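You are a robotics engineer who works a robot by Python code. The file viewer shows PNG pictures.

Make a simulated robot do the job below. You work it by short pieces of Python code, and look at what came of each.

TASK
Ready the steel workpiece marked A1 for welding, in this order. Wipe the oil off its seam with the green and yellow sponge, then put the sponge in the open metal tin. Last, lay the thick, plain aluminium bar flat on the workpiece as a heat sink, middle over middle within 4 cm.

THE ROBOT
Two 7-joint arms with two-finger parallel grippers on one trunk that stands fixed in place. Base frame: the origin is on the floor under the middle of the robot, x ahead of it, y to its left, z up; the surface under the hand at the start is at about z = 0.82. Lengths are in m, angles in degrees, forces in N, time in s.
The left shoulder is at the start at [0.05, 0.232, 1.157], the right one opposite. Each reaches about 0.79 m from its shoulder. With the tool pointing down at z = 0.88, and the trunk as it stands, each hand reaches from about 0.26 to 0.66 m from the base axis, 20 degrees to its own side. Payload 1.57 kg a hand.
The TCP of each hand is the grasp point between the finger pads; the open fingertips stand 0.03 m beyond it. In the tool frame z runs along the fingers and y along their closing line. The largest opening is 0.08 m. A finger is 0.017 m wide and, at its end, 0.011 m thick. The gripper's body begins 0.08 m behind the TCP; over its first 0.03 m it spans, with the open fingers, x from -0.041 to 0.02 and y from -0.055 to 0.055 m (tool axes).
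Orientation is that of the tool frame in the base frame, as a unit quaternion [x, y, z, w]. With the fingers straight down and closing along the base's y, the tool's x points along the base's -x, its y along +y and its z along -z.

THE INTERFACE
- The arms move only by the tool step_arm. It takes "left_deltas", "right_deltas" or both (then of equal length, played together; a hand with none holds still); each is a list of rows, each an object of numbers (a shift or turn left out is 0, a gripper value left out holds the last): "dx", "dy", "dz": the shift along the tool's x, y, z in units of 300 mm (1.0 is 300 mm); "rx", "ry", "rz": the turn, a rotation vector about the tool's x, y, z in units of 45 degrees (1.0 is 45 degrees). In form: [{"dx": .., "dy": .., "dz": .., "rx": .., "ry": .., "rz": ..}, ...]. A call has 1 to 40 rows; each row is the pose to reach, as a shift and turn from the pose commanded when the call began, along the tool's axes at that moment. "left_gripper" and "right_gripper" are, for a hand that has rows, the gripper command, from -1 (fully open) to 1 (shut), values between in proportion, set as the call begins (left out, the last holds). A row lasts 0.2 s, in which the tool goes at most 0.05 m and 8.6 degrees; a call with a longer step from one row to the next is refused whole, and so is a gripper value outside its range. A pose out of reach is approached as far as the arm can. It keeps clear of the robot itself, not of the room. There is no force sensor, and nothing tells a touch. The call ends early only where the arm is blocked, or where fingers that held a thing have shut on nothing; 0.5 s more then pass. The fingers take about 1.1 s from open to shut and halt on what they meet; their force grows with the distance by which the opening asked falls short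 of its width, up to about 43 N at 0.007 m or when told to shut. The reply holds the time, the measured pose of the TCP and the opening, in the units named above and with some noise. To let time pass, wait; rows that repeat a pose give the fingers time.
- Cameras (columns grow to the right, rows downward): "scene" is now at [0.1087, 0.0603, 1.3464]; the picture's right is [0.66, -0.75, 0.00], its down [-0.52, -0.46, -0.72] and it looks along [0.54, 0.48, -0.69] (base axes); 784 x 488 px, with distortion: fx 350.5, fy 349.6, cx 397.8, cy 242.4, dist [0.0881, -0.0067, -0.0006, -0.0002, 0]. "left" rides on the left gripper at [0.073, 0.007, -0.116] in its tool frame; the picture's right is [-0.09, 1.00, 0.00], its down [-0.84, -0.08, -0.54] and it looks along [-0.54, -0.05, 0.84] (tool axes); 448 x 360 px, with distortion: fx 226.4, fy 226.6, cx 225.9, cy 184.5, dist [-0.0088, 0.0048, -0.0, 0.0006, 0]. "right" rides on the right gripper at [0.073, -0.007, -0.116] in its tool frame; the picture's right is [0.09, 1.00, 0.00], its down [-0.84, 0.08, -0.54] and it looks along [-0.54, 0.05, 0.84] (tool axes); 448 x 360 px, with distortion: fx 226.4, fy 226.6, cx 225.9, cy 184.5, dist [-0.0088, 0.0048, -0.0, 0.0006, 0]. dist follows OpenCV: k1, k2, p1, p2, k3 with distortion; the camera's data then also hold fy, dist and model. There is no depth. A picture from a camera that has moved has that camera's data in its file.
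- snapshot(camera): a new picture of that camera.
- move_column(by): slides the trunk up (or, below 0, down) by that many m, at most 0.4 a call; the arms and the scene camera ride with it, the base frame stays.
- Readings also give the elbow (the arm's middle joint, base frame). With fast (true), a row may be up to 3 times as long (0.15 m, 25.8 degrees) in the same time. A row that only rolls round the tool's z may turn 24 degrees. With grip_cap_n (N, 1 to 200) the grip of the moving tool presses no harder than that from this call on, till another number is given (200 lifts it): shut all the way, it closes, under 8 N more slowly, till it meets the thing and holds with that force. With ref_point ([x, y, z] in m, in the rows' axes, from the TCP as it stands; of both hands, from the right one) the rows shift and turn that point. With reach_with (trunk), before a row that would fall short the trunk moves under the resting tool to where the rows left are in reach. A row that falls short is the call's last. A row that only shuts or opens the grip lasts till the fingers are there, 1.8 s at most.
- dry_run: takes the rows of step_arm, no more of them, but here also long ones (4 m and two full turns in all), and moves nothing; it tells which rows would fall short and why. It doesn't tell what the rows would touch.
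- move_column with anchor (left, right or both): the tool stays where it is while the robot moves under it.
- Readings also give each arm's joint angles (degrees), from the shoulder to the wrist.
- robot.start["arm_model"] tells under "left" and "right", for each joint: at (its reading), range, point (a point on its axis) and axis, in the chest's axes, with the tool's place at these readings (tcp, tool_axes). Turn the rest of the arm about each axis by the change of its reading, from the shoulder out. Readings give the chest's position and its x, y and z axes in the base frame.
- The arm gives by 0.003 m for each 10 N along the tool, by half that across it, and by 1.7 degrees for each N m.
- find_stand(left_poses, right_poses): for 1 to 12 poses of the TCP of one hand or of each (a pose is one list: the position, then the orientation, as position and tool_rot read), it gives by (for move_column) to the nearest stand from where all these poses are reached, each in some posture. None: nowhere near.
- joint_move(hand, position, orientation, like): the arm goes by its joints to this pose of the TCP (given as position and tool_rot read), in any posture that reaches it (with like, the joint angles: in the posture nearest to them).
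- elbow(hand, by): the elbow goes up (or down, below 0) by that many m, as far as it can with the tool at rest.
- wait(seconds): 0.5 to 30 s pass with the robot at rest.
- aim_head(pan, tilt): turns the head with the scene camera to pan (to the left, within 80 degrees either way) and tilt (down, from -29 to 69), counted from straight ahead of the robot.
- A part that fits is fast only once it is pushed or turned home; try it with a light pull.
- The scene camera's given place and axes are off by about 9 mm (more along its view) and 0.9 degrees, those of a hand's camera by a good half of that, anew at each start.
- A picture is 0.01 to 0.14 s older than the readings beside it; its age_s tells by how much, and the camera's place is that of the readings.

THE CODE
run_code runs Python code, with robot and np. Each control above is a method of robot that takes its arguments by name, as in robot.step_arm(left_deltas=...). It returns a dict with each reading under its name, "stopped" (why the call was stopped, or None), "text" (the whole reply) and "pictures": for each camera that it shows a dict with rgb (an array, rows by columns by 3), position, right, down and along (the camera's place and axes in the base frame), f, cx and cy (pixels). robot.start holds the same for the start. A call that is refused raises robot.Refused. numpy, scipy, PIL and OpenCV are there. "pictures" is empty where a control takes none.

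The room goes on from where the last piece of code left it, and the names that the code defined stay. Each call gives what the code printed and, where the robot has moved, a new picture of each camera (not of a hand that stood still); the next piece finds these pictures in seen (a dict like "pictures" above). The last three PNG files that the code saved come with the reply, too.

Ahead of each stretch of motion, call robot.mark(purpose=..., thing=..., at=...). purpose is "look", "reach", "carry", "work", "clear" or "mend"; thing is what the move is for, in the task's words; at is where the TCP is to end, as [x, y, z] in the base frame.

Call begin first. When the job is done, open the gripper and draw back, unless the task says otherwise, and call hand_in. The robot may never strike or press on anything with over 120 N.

Request:
begin()

```text
The code runs in /workdir/runs/start0.
clock: 0.0
left_position: [0.3359, 0.4437, 1.1771]
left_tool_rot: [0.0, 1.0, -0.001, 0.001]
left_width: 0.08
left_joint angles: [1.9, 119.7, 16.4, 94.4, 122.0, -103.7, 12.4]
left_elbow: [0.063, 0.4855, 1.3104]
right_position: [0.4036, 0.0714, 1.1397]
right_tool_rot: [0.001, 1.0, 0.0, 0.0]
right_width: 0.0801
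right_joint angles: [110.8, -4.8, -78.9, 67.1, -73.8, 106.0, -103.6]
right_elbow: [0.3206, -0.1893, 1.2638]
trunk travel left (down, up): [-0.326, 0.117]
chest position: [-0.0002, 0.001, 1.1583]
chest axes: [[1.0, 0.0, 0.0], [0.0, 1.0, 0.0], [0.0, 0.0, 1.0]]
head pan, tilt: [41.3, 43.9]
at 0 s; pictures: scene, right, left
```

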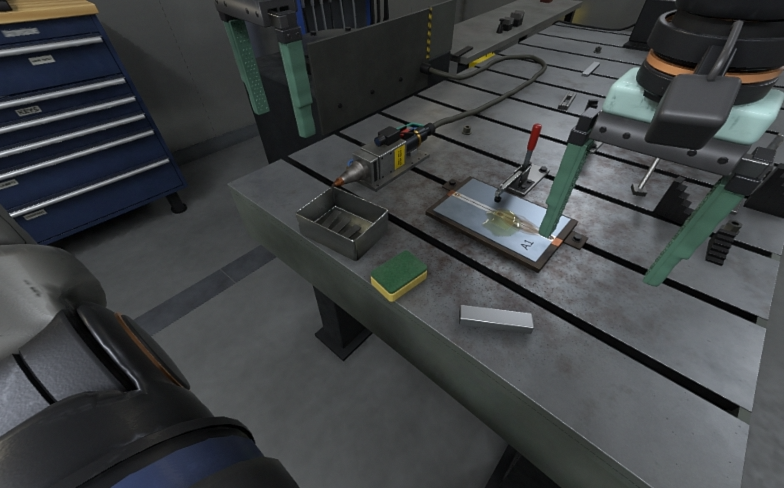

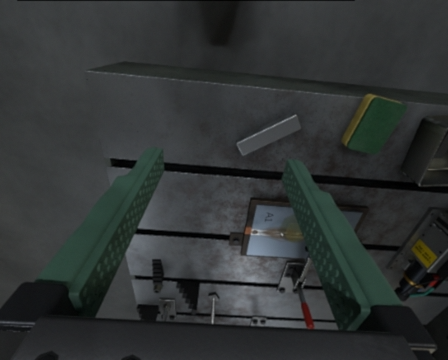

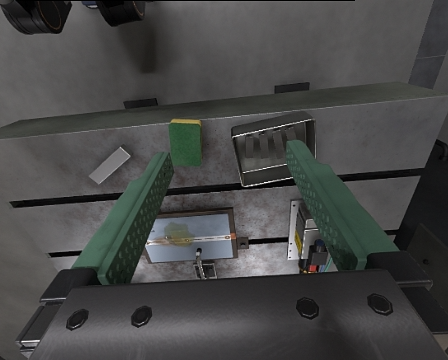

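```python
import cv2
from PIL import Image
S=robot.start
print(S.keys())
for k,p in S['pictures'].items():
    print(k,{a:(b if a!='rgb' else b.shape) for a,b in p.items()})
print(S['arm_model'])
def save(p,name,box=None,s=3):
    im=p['rgb'] if isinstance(p,dict) else p
    if box: im=im[box[1]:box[3],box[0]:box[2]]
    im=cv2.resize(np.asarray(im,dtype=np.uint8),None,fx=s,fy=s,interpolation=cv2.INTER_CUBIC)
    Image.fromarray(im).save(name)
P0=S['pictures']
save(P0['scene'],'a.png',(280,110,620,350),4)
save(P0['left'],'b.png',(70,90,350,290),4)
save(P0['right'],'c.png',(200,70,448,340),4)
```

```text
dict_keys(['stopped', 'text', 'clock', 'left_position', 'left_tool_rot', 'left_width', 'left_joint angles', 'left_elbow', 'right_position', 'right_tool_rot', 'right_width', 'right_joint angles', 'right_elbow', 'trunk travel left (down, up)', 'chest position', 'chest axes', 'head pan, tilt', 'pictures', 'arm_model'])
scene {'position': array([0.1087, 0.0603, 1.3464]), 'right': array([ 0.6598, -0.7515,  0.    ]), 'down': array([-0.5209, -0.4574, -0.7207]), 'along': array([ 0.5416,  0.4755, -0.6932]), 'f': 350.5, 'cx': 397.8, 'cy': 242.4, 'fy': 349.6, 'dist': array([ 0.0881, -0.0067, -0.0006, -0.0002,  0.    ]), 'model': 'radial', 'age_s': 0.055, 'rgb': (488, 784, 3)}
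right {'position': array([0.3324, 0.0651, 1.2559]), 'right': array([-8.97e-02,  9.96e-01, -3.00e-04]), 'down': array([0.8369, 0.0756, 0.5422]), 'along': array([ 0.54  ,  0.0483, -0.8403]), 'f': 226.4, 'cx': 225.9, 'cy': 184.5, 'fy': 226.6, 'dist': array([-0.0088,  0.0048, -0.    ,  0.0006,  0.    ]), 'model': 'radial', 'age_s': 0.046, 'rgb': (360, 448, 3)}
left {'position': array([0.2627, 0.4502, 1.2923]), 'right': array([ 0.0921,  0.9958, -0.0013]), 'down': array([ 0.8363, -0.0765,  0.5428]), 'along': array([ 0.5404, -0.0511, -0.8399]), 'f': 226.4, 'cx': 225.9, 'cy': 184.5, 'fy': 226.6, 'dist': array([-0.0088,  0.0048, -0.    ,  0.0006,  0.    ]), 'model': 'radial', 'age_s': 0.037, 'rgb': (360, 448, 3)}
{'left': {'at': [1.88, 119.71, 16.44, 94.41, 122.03, -103.75, 12.35], 'range': [[-66.0, 170.0], [-23.0, 147.0], [-147.0, 147.0], [2.0, 144.0], [-164.0, 164.0], [-115.0, 115.0], [-172.0, 172.0]], 'point': [[0.05, 0.1677, 0.0], [0.05, 0.2321, 0.0], [0.0486, 0.3088, 0.0438], [0.0642, 0.4851, 0.1514], [0.1519, 0.4833, 0.1835], [0.3358, 0.4433, 0.2296], [0.3358, 0.4433, 0.1746]], 'axis': [[0.0, -1.0, 0.0], [0.9995, 0.0, 0.0329], [0.0163, -0.8686, -0.4953], [0.3102, 0.4753, -0.8233], [-0.949, 0.2065, -0.2383], [-0.2127, -0.9771, 0.0], [-0.0007, 0.0001, 1.0]], 'slides': [False, False, False, False, False, False, False], 'tcp': [0.3359, 0.4433, 0.0196], 'tool_axes': [[-1.0, -0.0013, -0.0007], [-0.0013, 1.0, -0.0001], [0.0007, -0.0001, -1.0]]}, 'right': {'at': [110.85, -4.84, -78.91, 67.15, -73.8, 105.98, -103.61], 'range': [[-66.0, 170.0], [-23.0, 147.0], [-147.0, 147.0], [2.0, 144.0], [-164.0, 164.0], [-115.0, 115.0], [-172.0, 172.0]], 'point': [[0.05, -0.1677, 0.0], [0.05, -0.2321, 0.0], [0.1323, -0.2246, 0.0313], [0.3213, -0.1877, 0.1074], [0.3603, -0.1085, 0.138], [0.4044, 0.0724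, 0.1915], [0.4044, 0.0725, 0.1365]], 'axis': [[0.0, -1.0, 0.0], [0.3559, 0.0, -0.9345], [0.9312, 0.0844, 0.3546], [-0.3341, -0.1916, 0.9229], [0.2273, 0.9339, 0.2762], [-0.9716, 0.2365, -0.0003], [0.0005, 0.0007, -1.0]], 'slides': [False, False, False, False, False, False, False], 'tcp': [0.4045, 0.0726, -0.0185], 'tool_axes': [[-1.0, 0.0013, -0.0005], [0.0013, 1.0, 0.0007], [0.0005, 0.0007, -1.0]]}}
at 0 s; pictures: a.png, b.png, c.png
```

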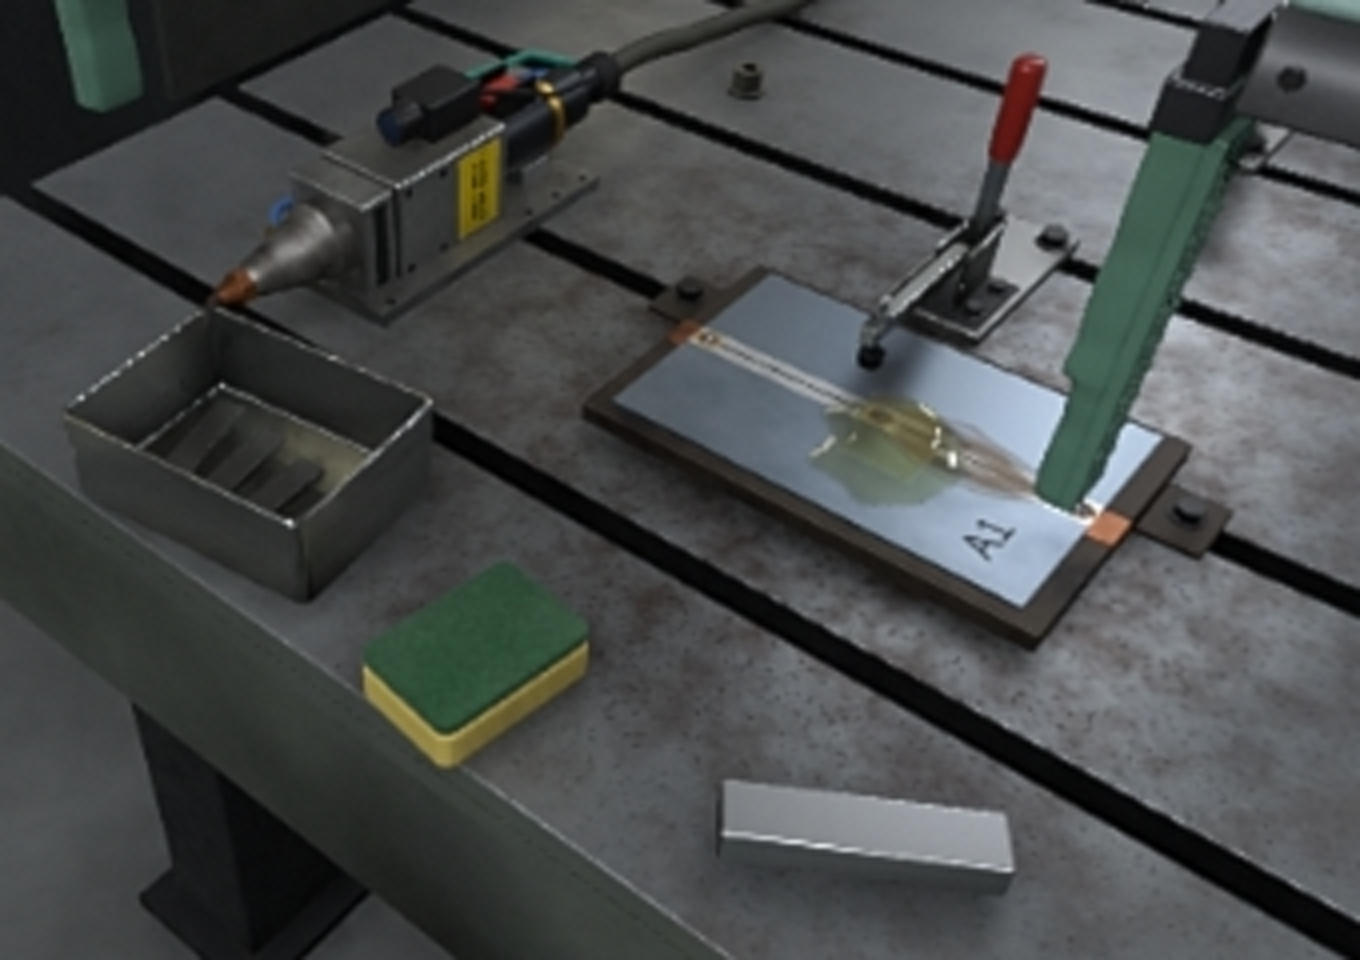

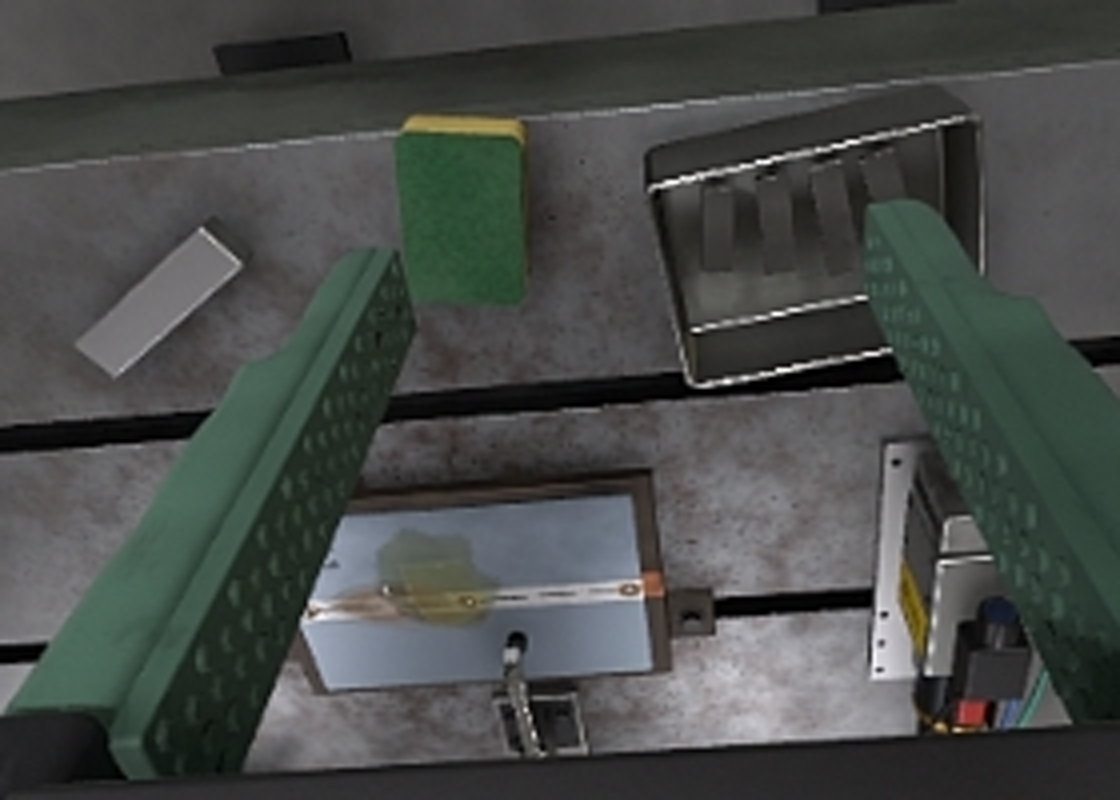

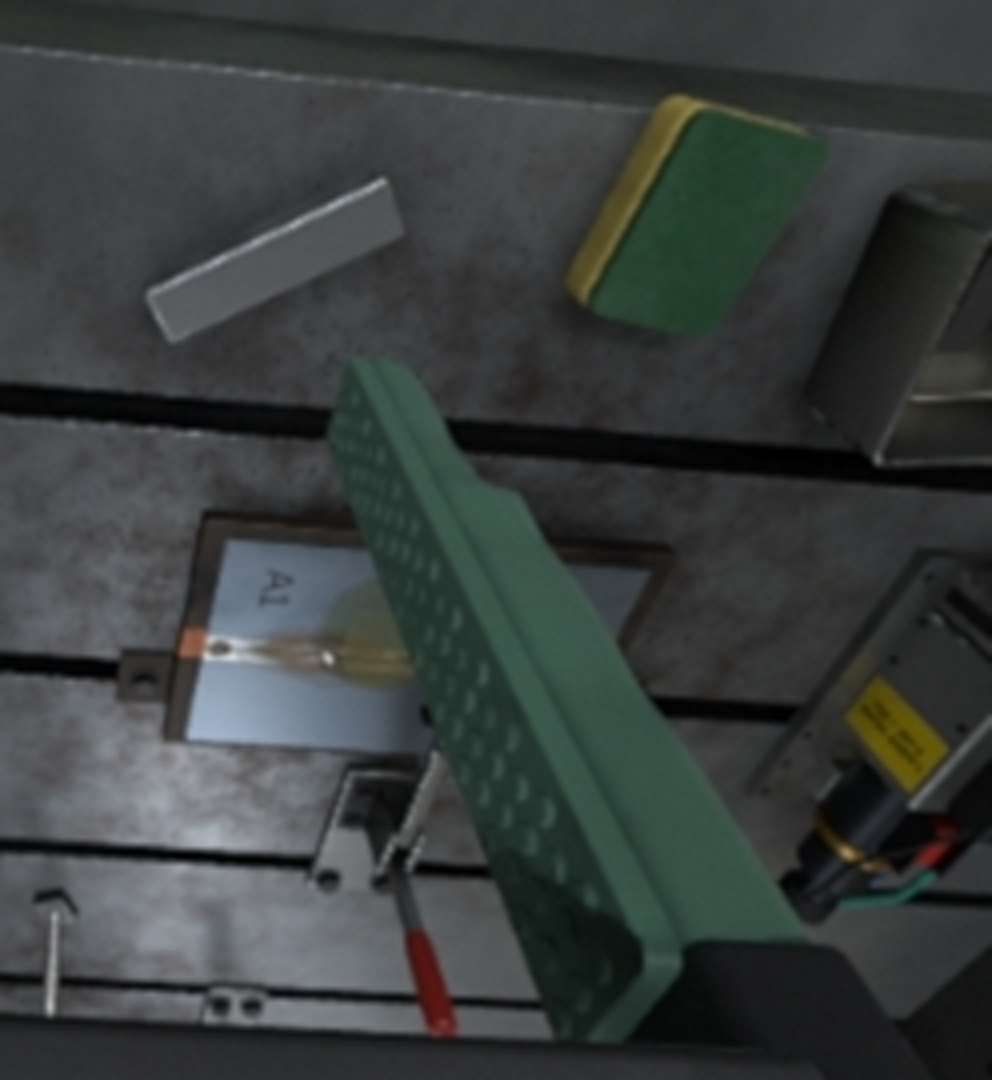

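```python
from scipy.spatial.transform import Rotation as R, Slerp
def ray(p,u,v):
    K=np.array([[p['f'],0,p['cx']],[0,p.get('fy',p['f']),p['cy']],[0,0,1.]])
    n=cv2.undistortPoints(np.array([[[u,v]]],dtype=np.float64),K,np.array(p['dist'],dtype=float))[0,0]
    d=np.array(p['right'])*n[0]+np.array(p['down'])*n[1]+np.array(p['along'])
    return np.array(p['position']),d/np.linalg.norm(d)
def onz(p,u,v,z):
    o,d=ray(p,u,v); return o+d*(z-o[2])/d[2]
def proj(p,X):
    X=np.atleast_2d(X)-p['position']
    c=np.stack([X@p['right'],X@p['down'],X@p['along']],1)
    K=np.array([[p['f'],0,p['cx']],[0,p.get('fy',p['f']),p['cy']],[0,0,1.]])
    return cv2.projectPoints(c,np.zeros(3),np.zeros(3),K,np.array(p['dist'],dtype=float))[0][:,0]
def tri(obs):
    A=np.zeros((3,3));b=np.zeros(3);rs=[]
    for p,u,v in obs:
        o,d=ray(p,u,v);M=np.eye(3)-np.outer(d,d);A+=M;b+=M@o;rs.append((o,M))
    X=np.linalg.solve(A,b)
    return X,[round(float(np.linalg.norm(M@(X-o))),4) for o,M in rs]
def px(box,s):
    return lambda u,v:(box[0]+(u+.5)/s-.5,box[1]+(v+.5)/s-.5)
np.set_printoptions(precision=4,suppress=True)
a=px((280,110),4);b=px((70,90),4);c=px((200,70),4)
sc,L,Rr=P0['scene'],P0['left'],P0['right']
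pts={
'plate near-left':[(sc,*a(614,402)),(L,*b(631,495)),(Rr,*c(649,570))],
'plate far-left':[(sc,*a(772,274)),(L,*b(652,668))],
'plate near-right':[(sc,*a(1022,607)),(Rr,*c(226,540))],
'plate far-right':[(sc,*a(1163,437)),(L,*b(329,688)),(Rr,*c(187,738))],
'base near-left':[(sc,*a(584,405)),(L,*b(651,470)),(Rr,*c(671,549))],
'bar nearL':[(sc,*a(722,836)),(L,*b(203,229)),(Rr,*c(386,180))],
'bar farL':[(sc,*a(725,781)),(L,*b(241,265)),(Rr,*c(404,233))],
'bar farR':[(sc,*a(1006,813)),(L,*b(114,377)),(Rr,*c(172,343))],
'bar nearR':[(sc,*a(1014,869)),(L,*b(77,346)),(Rr,*c(148,296))],
'tin rim nearR':[(sc,*a(296,525)),(L,*b(651,190))],
'tin rim farR':[(sc,*a(432,402)),(L,*b(694,386)),(Rr,*c(879,461))],
'tin rim nearL':[(sc,*a(68,413)),(L,*b(976,118))],
'clamp foot':[(sc,*a(871,357)),(L,*b(516,641))],
'tack L':[(sc,*a(708,339)),(L,*b(629,589))],
'tack R':[(sc,*a(1084,513)),(L,*b(314,611)),(Rr,*c(219,648))],
'bolt R':[(sc,*a(1188,511)),(Rr,*c(143,681))],
'bolt L':[(sc,*a(689,288)),(L,*b(692,619))],
'sponge nearR':[(sc,*a(445,738)),(L,*b(395,131)),(Rr,*c(700,104))],
'sponge nearL':[(sc,*a(358,660)),(L,*b(523,137)),(Rr,*c(835,143))],
'sponge farL':[(sc,*a(507,556)),(L,*b(526,305)),(Rr,*c(706,338))],
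'sponge farR':[(sc,*a(595,628)),(Rr,*c(585,310))],
}
for k,o in pts.items():
    X,r=tri(o);print(k,X,r)
save(sc,'a.png',(420,0,784,290),3)
save(sc,'b.png',(470,170,580,270),10)
```

```text
plate near-left [0.6461 0.4191 0.837 ] [0.0034, 0.0013, 0.0037]
plate far-left [0.8073 0.4194 0.8423] [0.001, 0.001]
plate near-right [0.6758 0.1754 0.8055] [0.0033, 0.0033]
plate far-right [0.8188 0.1691 0.8364] [0.005, 0.0013, 0.0052]
base near-left [0.6351 0.4331 0.8301] [0.0024, 0.0032, 0.0036]
bar nearL [0.437  0.2048 0.8377] [0.0022, 0.001, 0.0012]
bar farL [0.4598 0.2191 0.8394] [0.0018, 0.0006, 0.0015]
bar farR [0.5254 0.1194 0.8393] [0.0036, 0.0009, 0.0035]
bar nearR [0.503  0.1048 0.8374] [0.0036, 0.0004, 0.0033]
tin rim nearR [0.4214 0.4475 0.8793] [0.0007, 0.0007]
tin rim farR [0.5353 0.4626 0.8819] [0.0029, 0.001, 0.0038]
tin rim nearL [0.4011 0.5981 0.8795] [0.0001, 0.0001]
clamp foot [0.7632 0.3247 0.8479] [0.0007, 0.0007]
tack L [0.7228 0.4099 0.843 ] [0.0012, 0.0012]
tack R [0.7404 0.1777 0.8296] [0.0037, 0.0008, 0.0035]
bolt R [0.81   0.1401 0.8004] [0.0052, 0.0052]
bolt L [0.7618 0.4517 0.8398] [0.0, 0.0]
sponge nearR [0.3905 0.3237 0.85  ] [0.0014, 0.0008, 0.001]
sponge nearL [0.3993 0.3866 0.8503] [0.0035, 0.0009, 0.0033]
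sponge farL [0.4933 0.3741 0.8524] [0.0008, 0.001, 0.0016]
sponge farR [0.4898 0.3161 0.8431] [0.0004, 0.0004]
at 0 s; pictures: a.png, b.png
```

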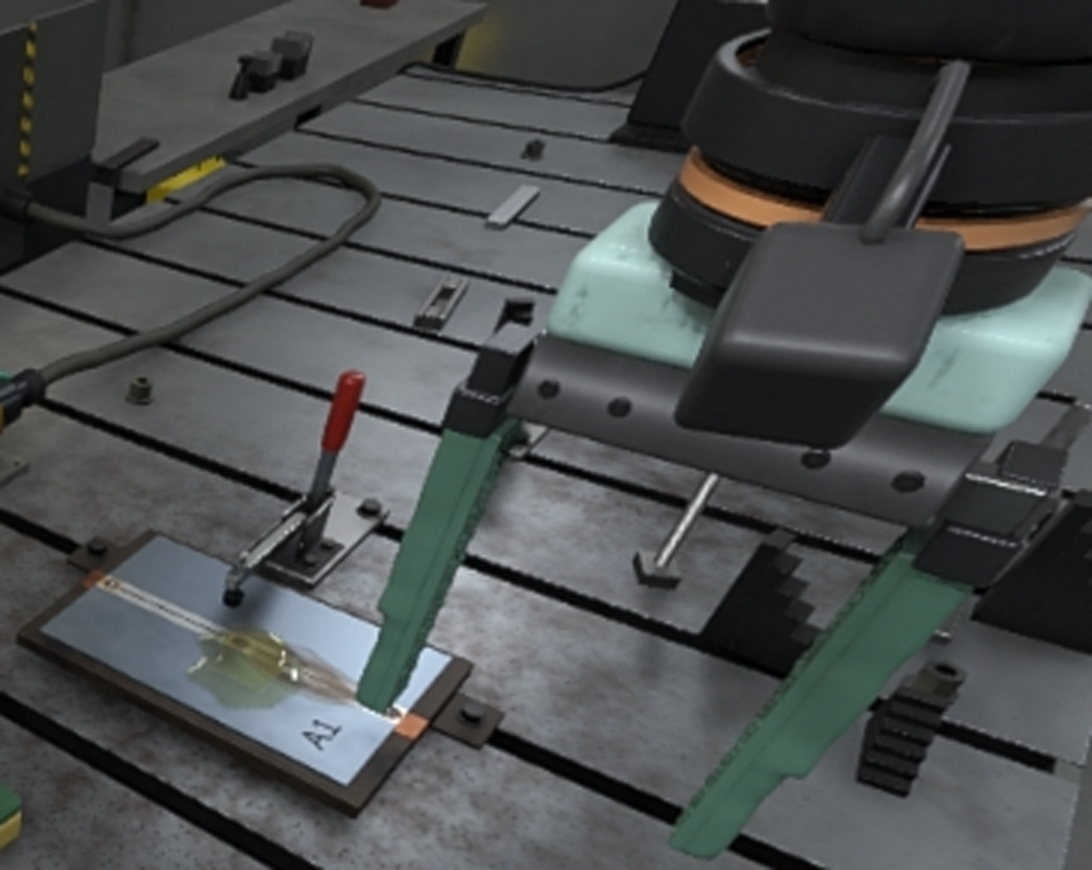

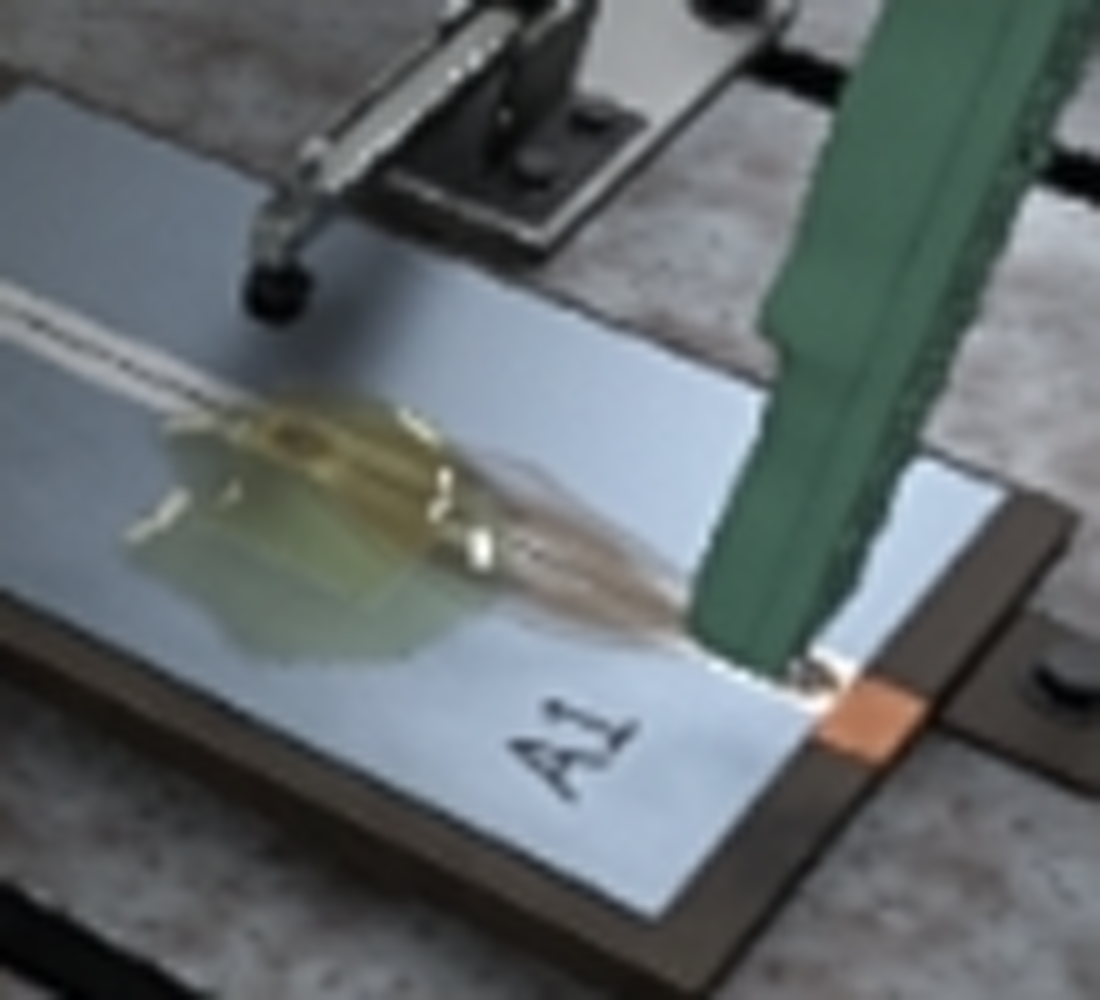

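```python
def snap(cam,n=6):
    ps=[]
    for i in range(n):
        r=robot.snapshot(camera=cam); ps.append(r['pictures'][cam])
    p=dict(ps[0]); p['rgb']=np.mean([q['rgb'].astype(float) for q in ps],0).round().astype(np.uint8)
    for k in ['position','right','down','along']: p[k]=np.mean([q[k] for q in ps],0)
    p['cam']=cam; p['read']={k:v for k,v in r.items() if k!='pictures'}
    return p
sc0=snap('scene');L0=snap('left');R0=snap('right')
print(L0['read'])
for p in (sc0,L0,R0): print(p['position'],p['right'],p['along'])
def ortho(p,z,xr,yr,res=0.0005):
    xs=np.arange(xr[1],xr[0],-res);ys=np.arange(yr[1],yr[0],-res)
    X,Y=np.meshgrid(xs,ys,indexing='ij')
    P=np.stack([X.ravel(),Y.ravel(),np.full(X.size,z)],1)-p['position']
    cx=P@p['right']/(P@p['along']);cy=P@p['down']/(P@p['along'])
    k1,k2,p1,p2,k3=p['dist'];r2=cx*cx+cy*cy;f=1+k1*r2+k2*r2*r2
    u=(cx*f+2*p1*cx*cy+p2*(r2+2*cx*cx))*p['f']+p['cx'];v=(cy*f+p1*(r2+2*cy*cy)+2*p2*cx*cy)*p['fy']+p['cy']
    u[P@p['along']<0.01]=-99
    return cv2.remap(np.asarray(p['rgb']),u.reshape(X.shape).astype(np.float32),v.reshape(X.shape).astype(np.float32),cv2.INTER_CUBIC)
def grid(im,xr,yr,res=0.0005,step=0.05):
    im=im.copy()
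    for x in np.arange(np.ceil(xr[0]/step)*step,xr[1],step):
        r=int(round((xr[1]-x)/res));cv2.line(im,(0,r),(im.shape[1],r),(0,255,255),1);cv2.putText(im,'%.2f'%x,(0,r-2),0,0.45,(255,255,0),1)
    for y in np.arange(np.ceil(yr[0]/step)*step,yr[1],step):
        r=int(round((yr[1]-y)/res));cv2.line(im,(r,0),(r,im.shape[0]),(0,255,255),1);cv2.putText(im,'%.2f'%y,(r+2,12),0,0.45,(255,255,0),1)
    return im
xr=(0.61,0.86);yr=(0.12,0.47)
Image.fromarray(np.hstack([grid(ortho(p,0.836,xr,yr),xr,yr) for p in (sc0,L0)])).save('a.png')
xr=(0.36,0.56);yr=(0.27,0.43)
Image.fromarray(np.hstack([grid(ortho(p,0.85,xr,yr,0.00033),xr,yr,0.00033) for p in (sc0,L0,R0)])).save('b.png')
xr=(0.36,0.58);yr=(0.41,0.66)
Image.fromarray(np.hstack([grid(ortho(p,0.88,xr,yr,0.00036),xr,yr,0.00036) for p in (sc0,L0)])).save('c.png')
DOWN=R.from_quat([0,1,0,0])
def ori(yaw,tilt): return R.from_euler('z',yaw,degrees=True)*R.from_euler('y',-tilt,degrees=True)*DOWN
print(ori(0,40).as_matrix())
for t in (25,30,35,40):
    print(t,robot.find_stand(left_poses=[[x,y,z,*ori(0,t).as_quat()] for x,y,z in [(0.71,0.2,0.87),(0.71,0.38,0.87),(0.72,0.29,0.865),(0.43,0.35,0.855),(0.46,0.53,0.87)]])['text'])
```

```text
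{'stopped': None, 'text': 'taken', 'taken': ''}
[0.1087 0.0603 1.3464] [ 0.6598 -0.7515  0.    ] [ 0.5416  0.4755 -0.6932]
[0.2627 0.4502 1.2923] [ 0.0921  0.9958 -0.0013] [ 0.5404 -0.0511 -0.8399]
[0.3324 0.0651 1.2559] [-0.0897  0.996  -0.0003] [ 0.54    0.0483 -0.8403]
[[-0.766   0.      0.6428]
 [ 0.      1.      0.    ]
 [-0.6428  0.     -0.766 ]]
25 by: None
30 by: None
35 by: None
40 by: -0.1
at 0 s; pictures: scene, a.png, b.png, c.png
```

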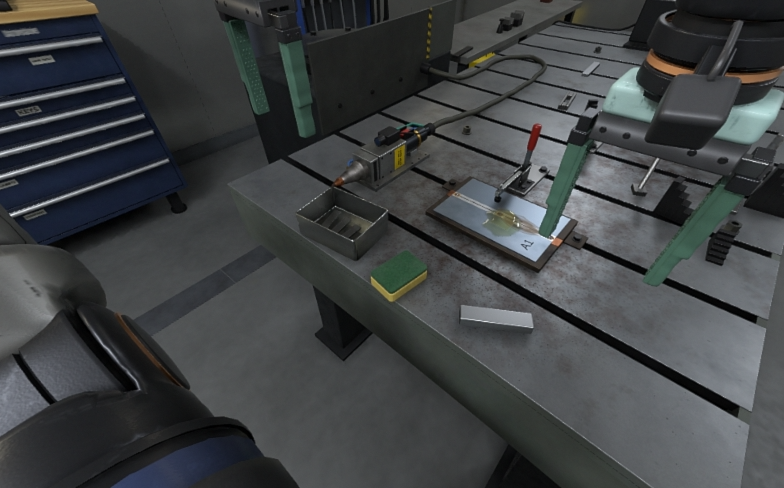

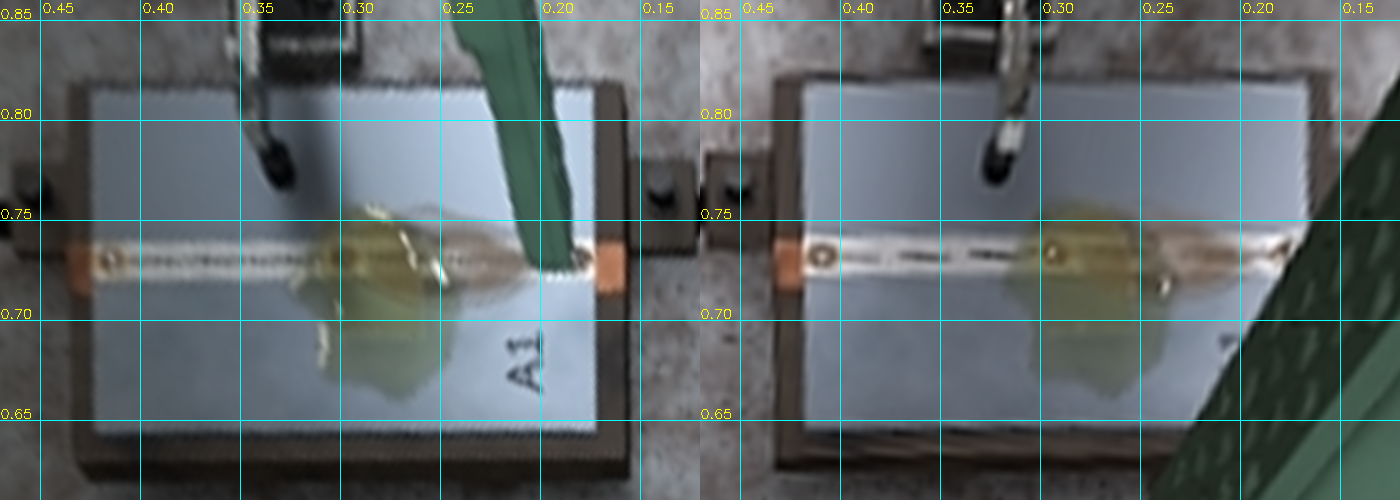

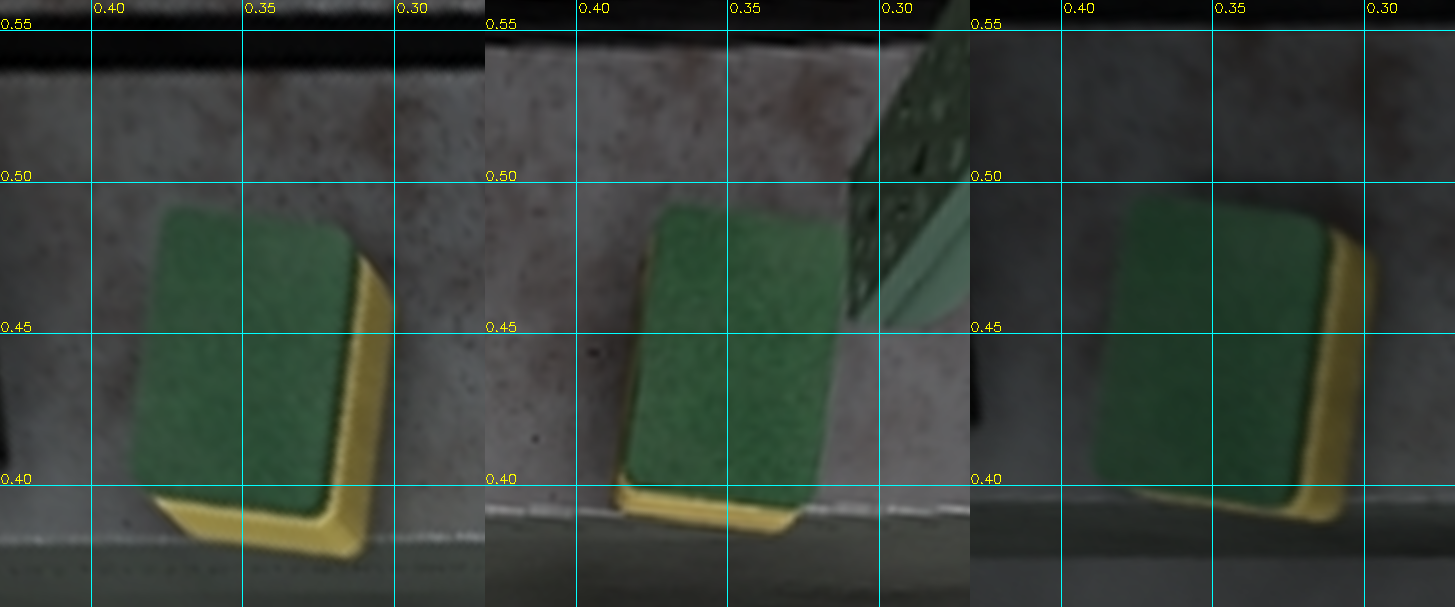

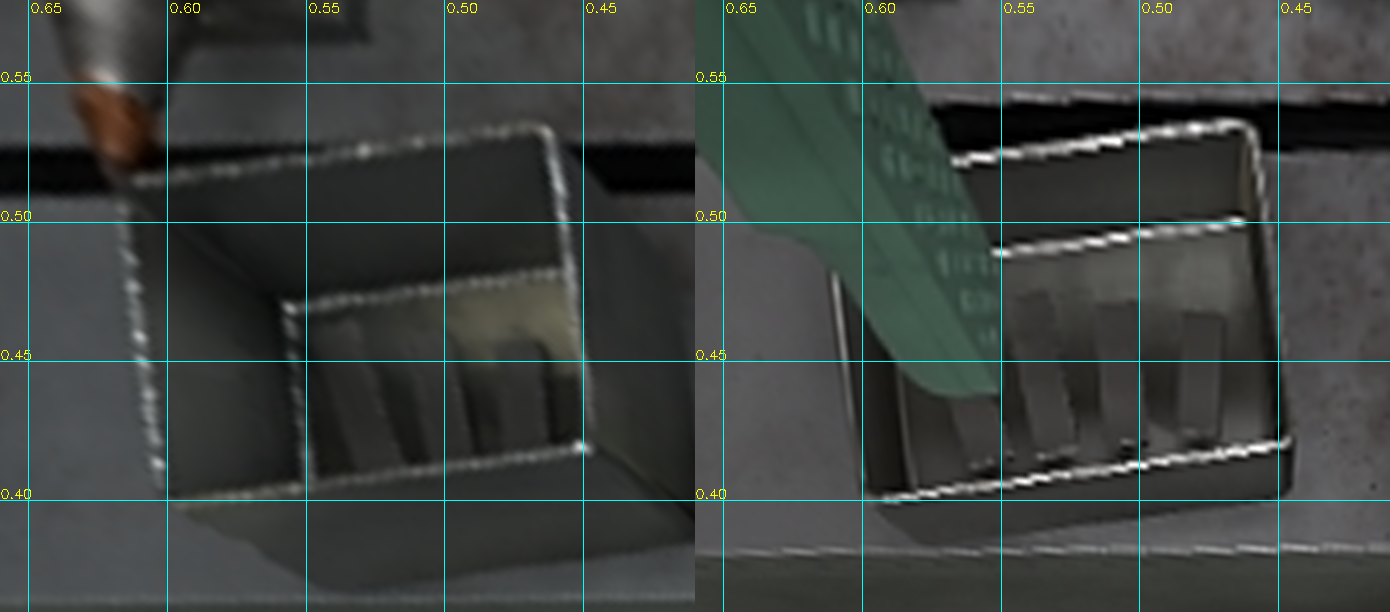

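```python
for t in (30,35,40,45,50):
    out=[]
    for x,y,z in [(0.705,0.2,0.87),(0.69,0.36,0.87),(0.705,0.29,0.865),(0.43,0.35,0.855),(0.46,0.53,0.87)]:
        out.append(robot.find_stand(left_poses=[[x,y,z,*ori(0,t).as_quat()]])['text'])
    print(t,out)
cur={'left':(np.array(S['left_position']),R.from_quat(S['left_tool_rot'])),'right':(np.array(S['right_position']),R.from_quat(S['right_tool_rot']))}
def rows(poses,hand='left'):
    p0,r0=cur[hand];out=[]
    for p,r in poses:
        d=r0.inv().apply(np.array(p)-p0)/0.3;w=(r0.inv()*r).as_rotvec(degrees=True)/45
        out.append(dict(zip(['dx','dy','dz','rx','ry','rz'],map(float,[*d,*w]))))
    return out
for t in (40,45):
    ps=[((0.40,0.355,0.93),ori(-7,t)),((0.43,0.35,0.855),ori(-7,t)),((0.45,0.35,0.92),ori(-7,t)),((0.685,0.36,0.87),ori(0,t)),((0.685,0.2,0.87),ori(0,t)),((0.705,0.2,0.87),ori(0,t)),((0.705,0.29,0.87),ori(0,t)),((0.46,0.53,0.95),ori(7,t)),((0.46,0.53,0.87),ori(7,t)),((0.46,0.53,0.95),ori(7,t)),((0.475,0.17,0.95),ori(-56,t)),((0.475,0.17,0.85),ori(-56,t)),((0.70,0.28,0.87),ori(0,t))]
    print(robot.dry_run(left_deltas=rows(ps))['text'])
```

```text
30 ['by: -0.1', 'by: -0.1', 'by: None', 'by: 0.0', 'by: 0.0']
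35 ['by: -0.1', 'by: -0.1', 'by: -0.1', 'by: 0.0', 'by: 0.0']
40 ['by: -0.1', 'by: -0.1', 'by: -0.1', 'by: 0.0', 'by: 0.0']
45 ['by: -0.1', 'by: -0.1', 'by: -0.1', 'by: 0.0', 'by: 0.0']
50 ['by: -0.1', 'by: -0.1', 'by: -0.1', 'by: 0.0', 'by: 0.0']
every row is in reach
every row is in reach
at 0 s; pictures: scene
```

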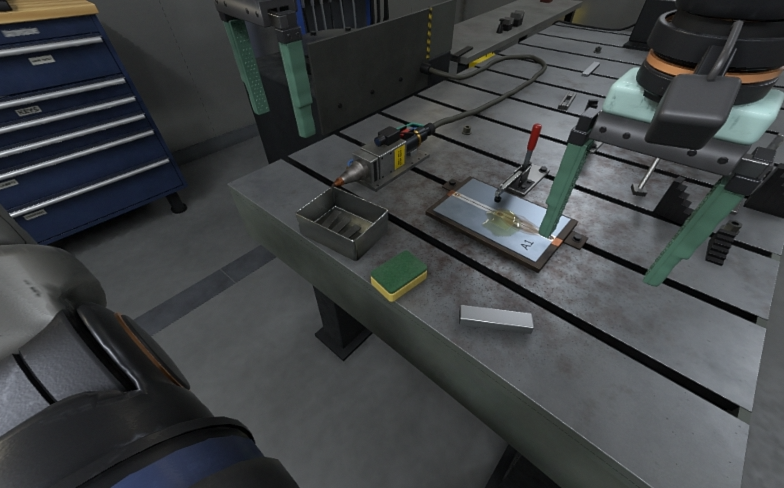

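```python
for t in (30,35,40,45):
  for x in (0.70,0.72,0.74,0.76):
    ps=[((0.40,0.355,0.93),ori(-7,t)),((0.43,0.35,0.855),ori(-7,t)),((0.45,0.35,0.92),ori(-7,t)),((x-0.015,0.36,0.87),ori(0,t)),((x,0.2,0.87),ori(0,t)),((x,0.29,0.87),ori(0,t))]
    print(t,x,robot.dry_run(left_deltas=rows(ps))['text'][:200])
print(robot.dry_run(left_deltas=rows(ps[:2])))
```

```text
30 0.7 every row is in reach
30 0.72 every row is in reach
30 0.74 left hand would fall short: row 4, 5, 6 (row 4: the arm is stretched; short by 0.015 m and 0.0 degrees; no clear posture reaches the last pose from here; with reach_with the robot looks for a place fr
30 0.76 left hand would fall short: row 4, 5, 6 (row 4: the arm is stretched; short by 0.034 m and 1.0 degrees; no clear posture reaches the last pose from here; with reach_with the robot looks for a place fr
35 0.7 every row is in reach
35 0.72 every row is in reach
35 0.74 left hand would fall short: row 6 (row 6: the arm is stretched; short by 0.023 m and 0.0 degrees; the last pose is in reach with the trunk moved by -0.05 m; with reach_with the robot looks for a place
35 0.76 left hand would fall short: row 4, 5, 6 (row 4: the arm is stretched; short by 0.02 m and 0.0 degrees; no clear posture reaches the last pose from here; with reach_with the robot looks for a place fro
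40 0.7 every row is in reach
40 0.72 every row is in reach
40 0.74 every row is in reach
40 0.76 left hand would fall short: row 4, 5, 6 (row 4: the arm is stretched; short by 0.008 m and 0.0 degrees; the last pose is in reach with the trunk moved by -0.1 m; with reach_with the robot looks for a 
45 0.7 every row is in reach
45 0.72 every row is in reach
45 0.74 every row is in reach
45 0.76 every row is in reach
{'stopped': None, 'text': 'every row is in reach', 'every row is in reach': '', 'pictures': {}}
at 0 s; pictures: scene
```

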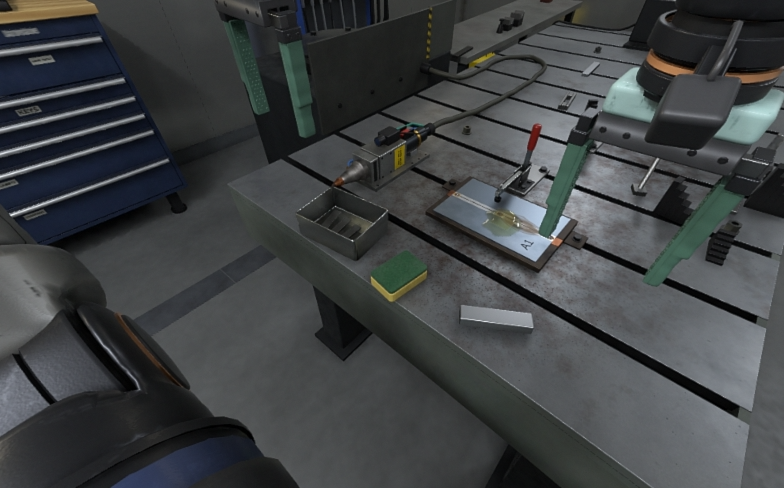

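```python
from scipy.interpolate import PchipInterpolator, CubicSpline
TILT=37
def path(way,hand='left',v=0.04,w=7.0,nmin=2):
    # smooth path through waypoints [(p,r)], eased at both ends; v m/row, w deg/row at most
    P=[cur[hand][0]]+[np.array(p,float) for p,r in way];Q=R.concatenate([cur[hand][1]]+[r for p,r in way])
    seg=[max(np.linalg.norm(P[i+1]-P[i])/v,np.degrees((Q[i].inv()*Q[i+1]).magnitude())/w,1e-3) for i in range(len(way))]
    s=np.r_[0,np.cumsum(seg)];f=PchipInterpolator(s,np.array(P));g=Slerp(s,Q)
    n=max(nmin,int(np.ceil(s[-1])))
    while True:
        k=np.arange(n)+.5;ramp=min(2.5,n/2)
        vel=np.minimum(1,np.minimum(k,n-k)/ramp);t=np.clip(np.cumsum(vel)/vel.sum()*s[-1],0,s[-1])
        tt=np.r_[0,t];pp=f(tt);qq=g(tt)
        if np.linalg.norm(np.diff(pp,axis=0),axis=1).max()<=min(v*1.15,0.049) and np.degrees((qq[:-1].inv()*qq[1:]).magnitude()).max()<=8.4: break
        n+=1
    return [(pp[i],qq[i]) for i in range(1,n+1)]
log=[]
def report(r,hand='left'):
    p=np.array(r[hand+'_position']);q=R.from_quat(r[hand+'_tool_rot'])
    print('t',r['clock'],'stopped',r['stopped'],'pos',p,'err mm',((p-cur[hand][0])*1000).round(1),'rot err',(q*cur[hand][1].inv()).as_rotvec(degrees=True).round(2),'width',r[hand+'_width'])
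    print('  joints',r[hand+'_joint angles'],'elbow',r[hand+'_elbow'],'chest',r.get('chest position'))
def play(ps,hand='left',grip=None,**kw):
    a={hand+'_deltas':rows(ps,hand)}
    if grip is not None:a[hand+'_gripper']=grip
    r=robot.step_arm(**a,**kw);cur[hand]=(np.array(ps[-1][0],float),ps[-1][1]);log.append((cur[hand],r));report(r,hand)
    if r['stopped']:print(r['text'])
    return r
rs=ori(-7.3,TILT);zs=rs.apply([0,0,1]);fw=R.from_euler('z',-7.3,degrees=True).apply([1,0,0])
G=np.array([0.443,0.349,0.856])-0.012*fw
pre=G-0.05*zs+np.array([0,0,0.025])
print(G,pre)
ps=path([(pre,rs)]);print(len(ps),robot.dry_run(left_deltas=rows(ps))['text'])
robot.mark(purpose='reach',thing='green and yellow sponge',at=G.tolist())
r=play(ps)
L1=snap('left');sc1=snap('scene');L1['r']=r
save(L1,'a.png',None,3);save(sc1,'b.png',(280,110,620,350),4)
```

```text
[0.4311 0.3505 0.856 ] [0.4013 0.3543 0.9209]
9 every row is in reach
t 2.4 stopped None pos [0.4    0.3535 0.9209] err mm [-1.3 -0.8 -0. ] rot err [ 0.1   0.31 -0.17] width 0.08
  joints [22.7, 96.6, -42.2, 131.8, 53.3, -42.8, 48.2] elbow [0.0568, 0.5246, 1.1838] chest [-0.0001, 0.001, 1.1584]
at 2 s; pictures: scene, left, a.png, b.png
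```

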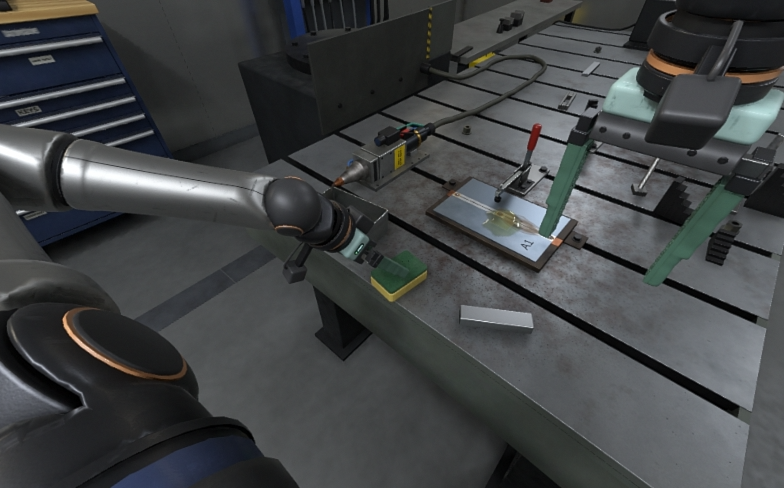

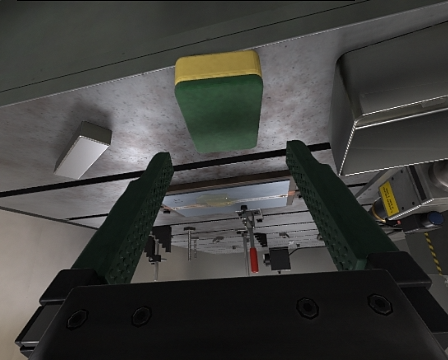

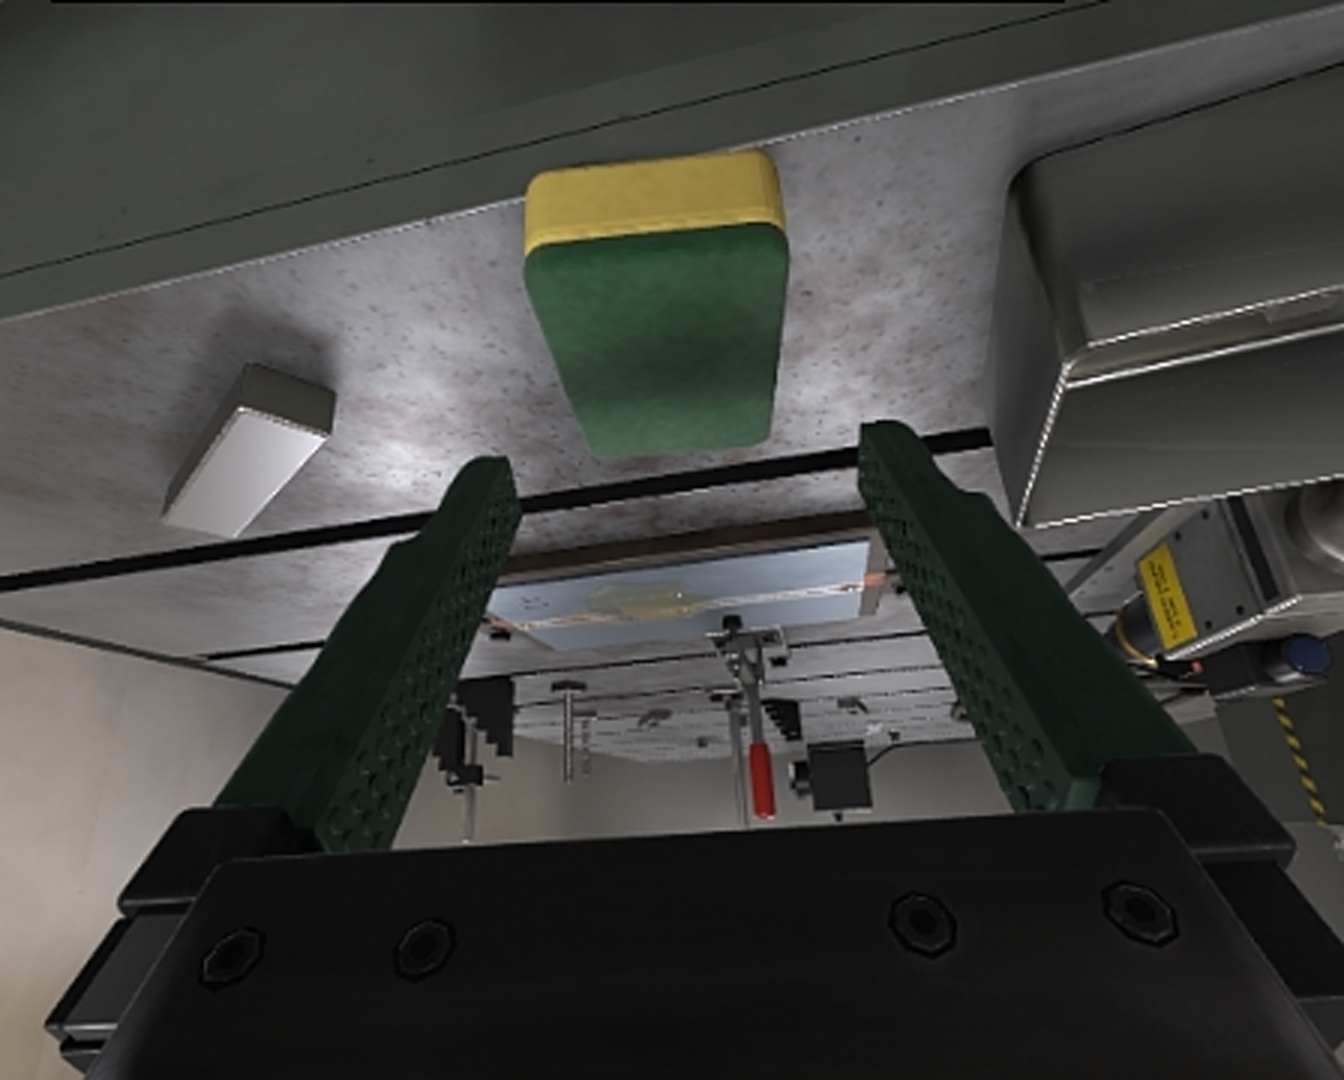

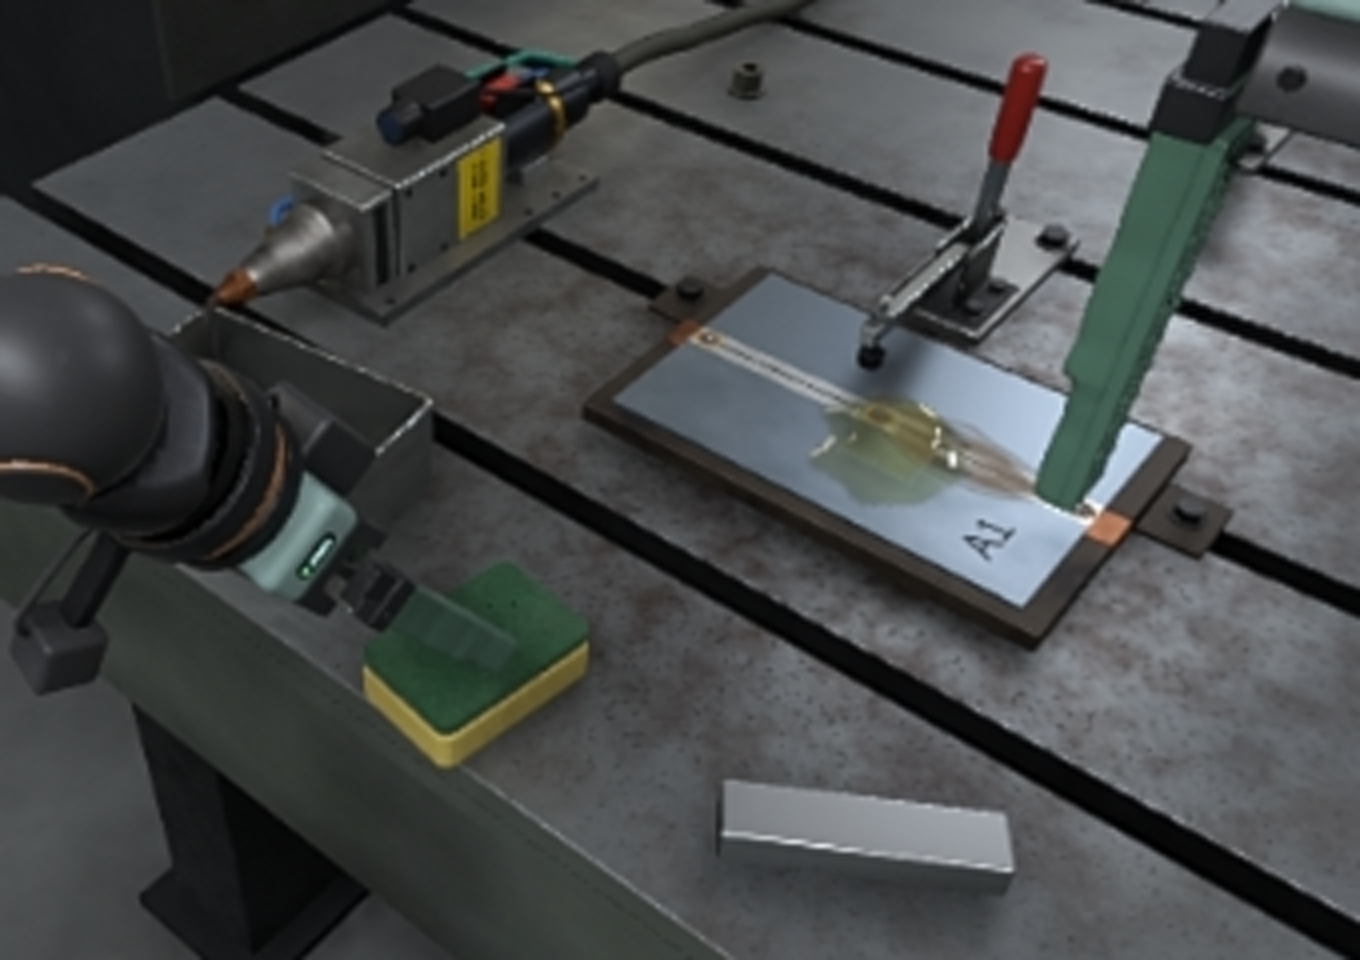

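```python
save(L1,'a.png',(150,140,320,280),8)
save(L1,'b.png',(40,40,280,190),6)
save(L0,'c.png',(135,135,320,285),7)
print(L1['position'],L1['right'],L1['along'])
p=np.array(r['left_position']);q=R.from_quat(r['left_tool_rot'])
for t in [(0.0085,0.04,0.03),(-0.0085,0.04,0.03),(0.0085,-0.04,0.03),(-0.0085,-0.04,0.03)]:
    print(t,proj(L1,p+q.apply(t)),proj(sc1,p+q.apply(t)))
```

```text
[0.2746 0.3771 0.9699] [0.2005 0.978  0.0577] [ 0.9215 -0.1681 -0.3501]
(0.0085, 0.04, 0.03) [[281.5653 144.1201]] [[372.428  251.0511]]
(-0.0085, 0.04, 0.03) [[280.5962 165.9311]] [[378.0422 243.6412]]
(0.0085, -0.04, 0.03) [[167.0046 153.9872]] [[401.6233 276.1969]]
(-0.0085, -0.04, 0.03) [[172.2905 174.7605]] [[407.6678 268.2644]]
at 2 s; pictures: a.png, b.png, c.png
```

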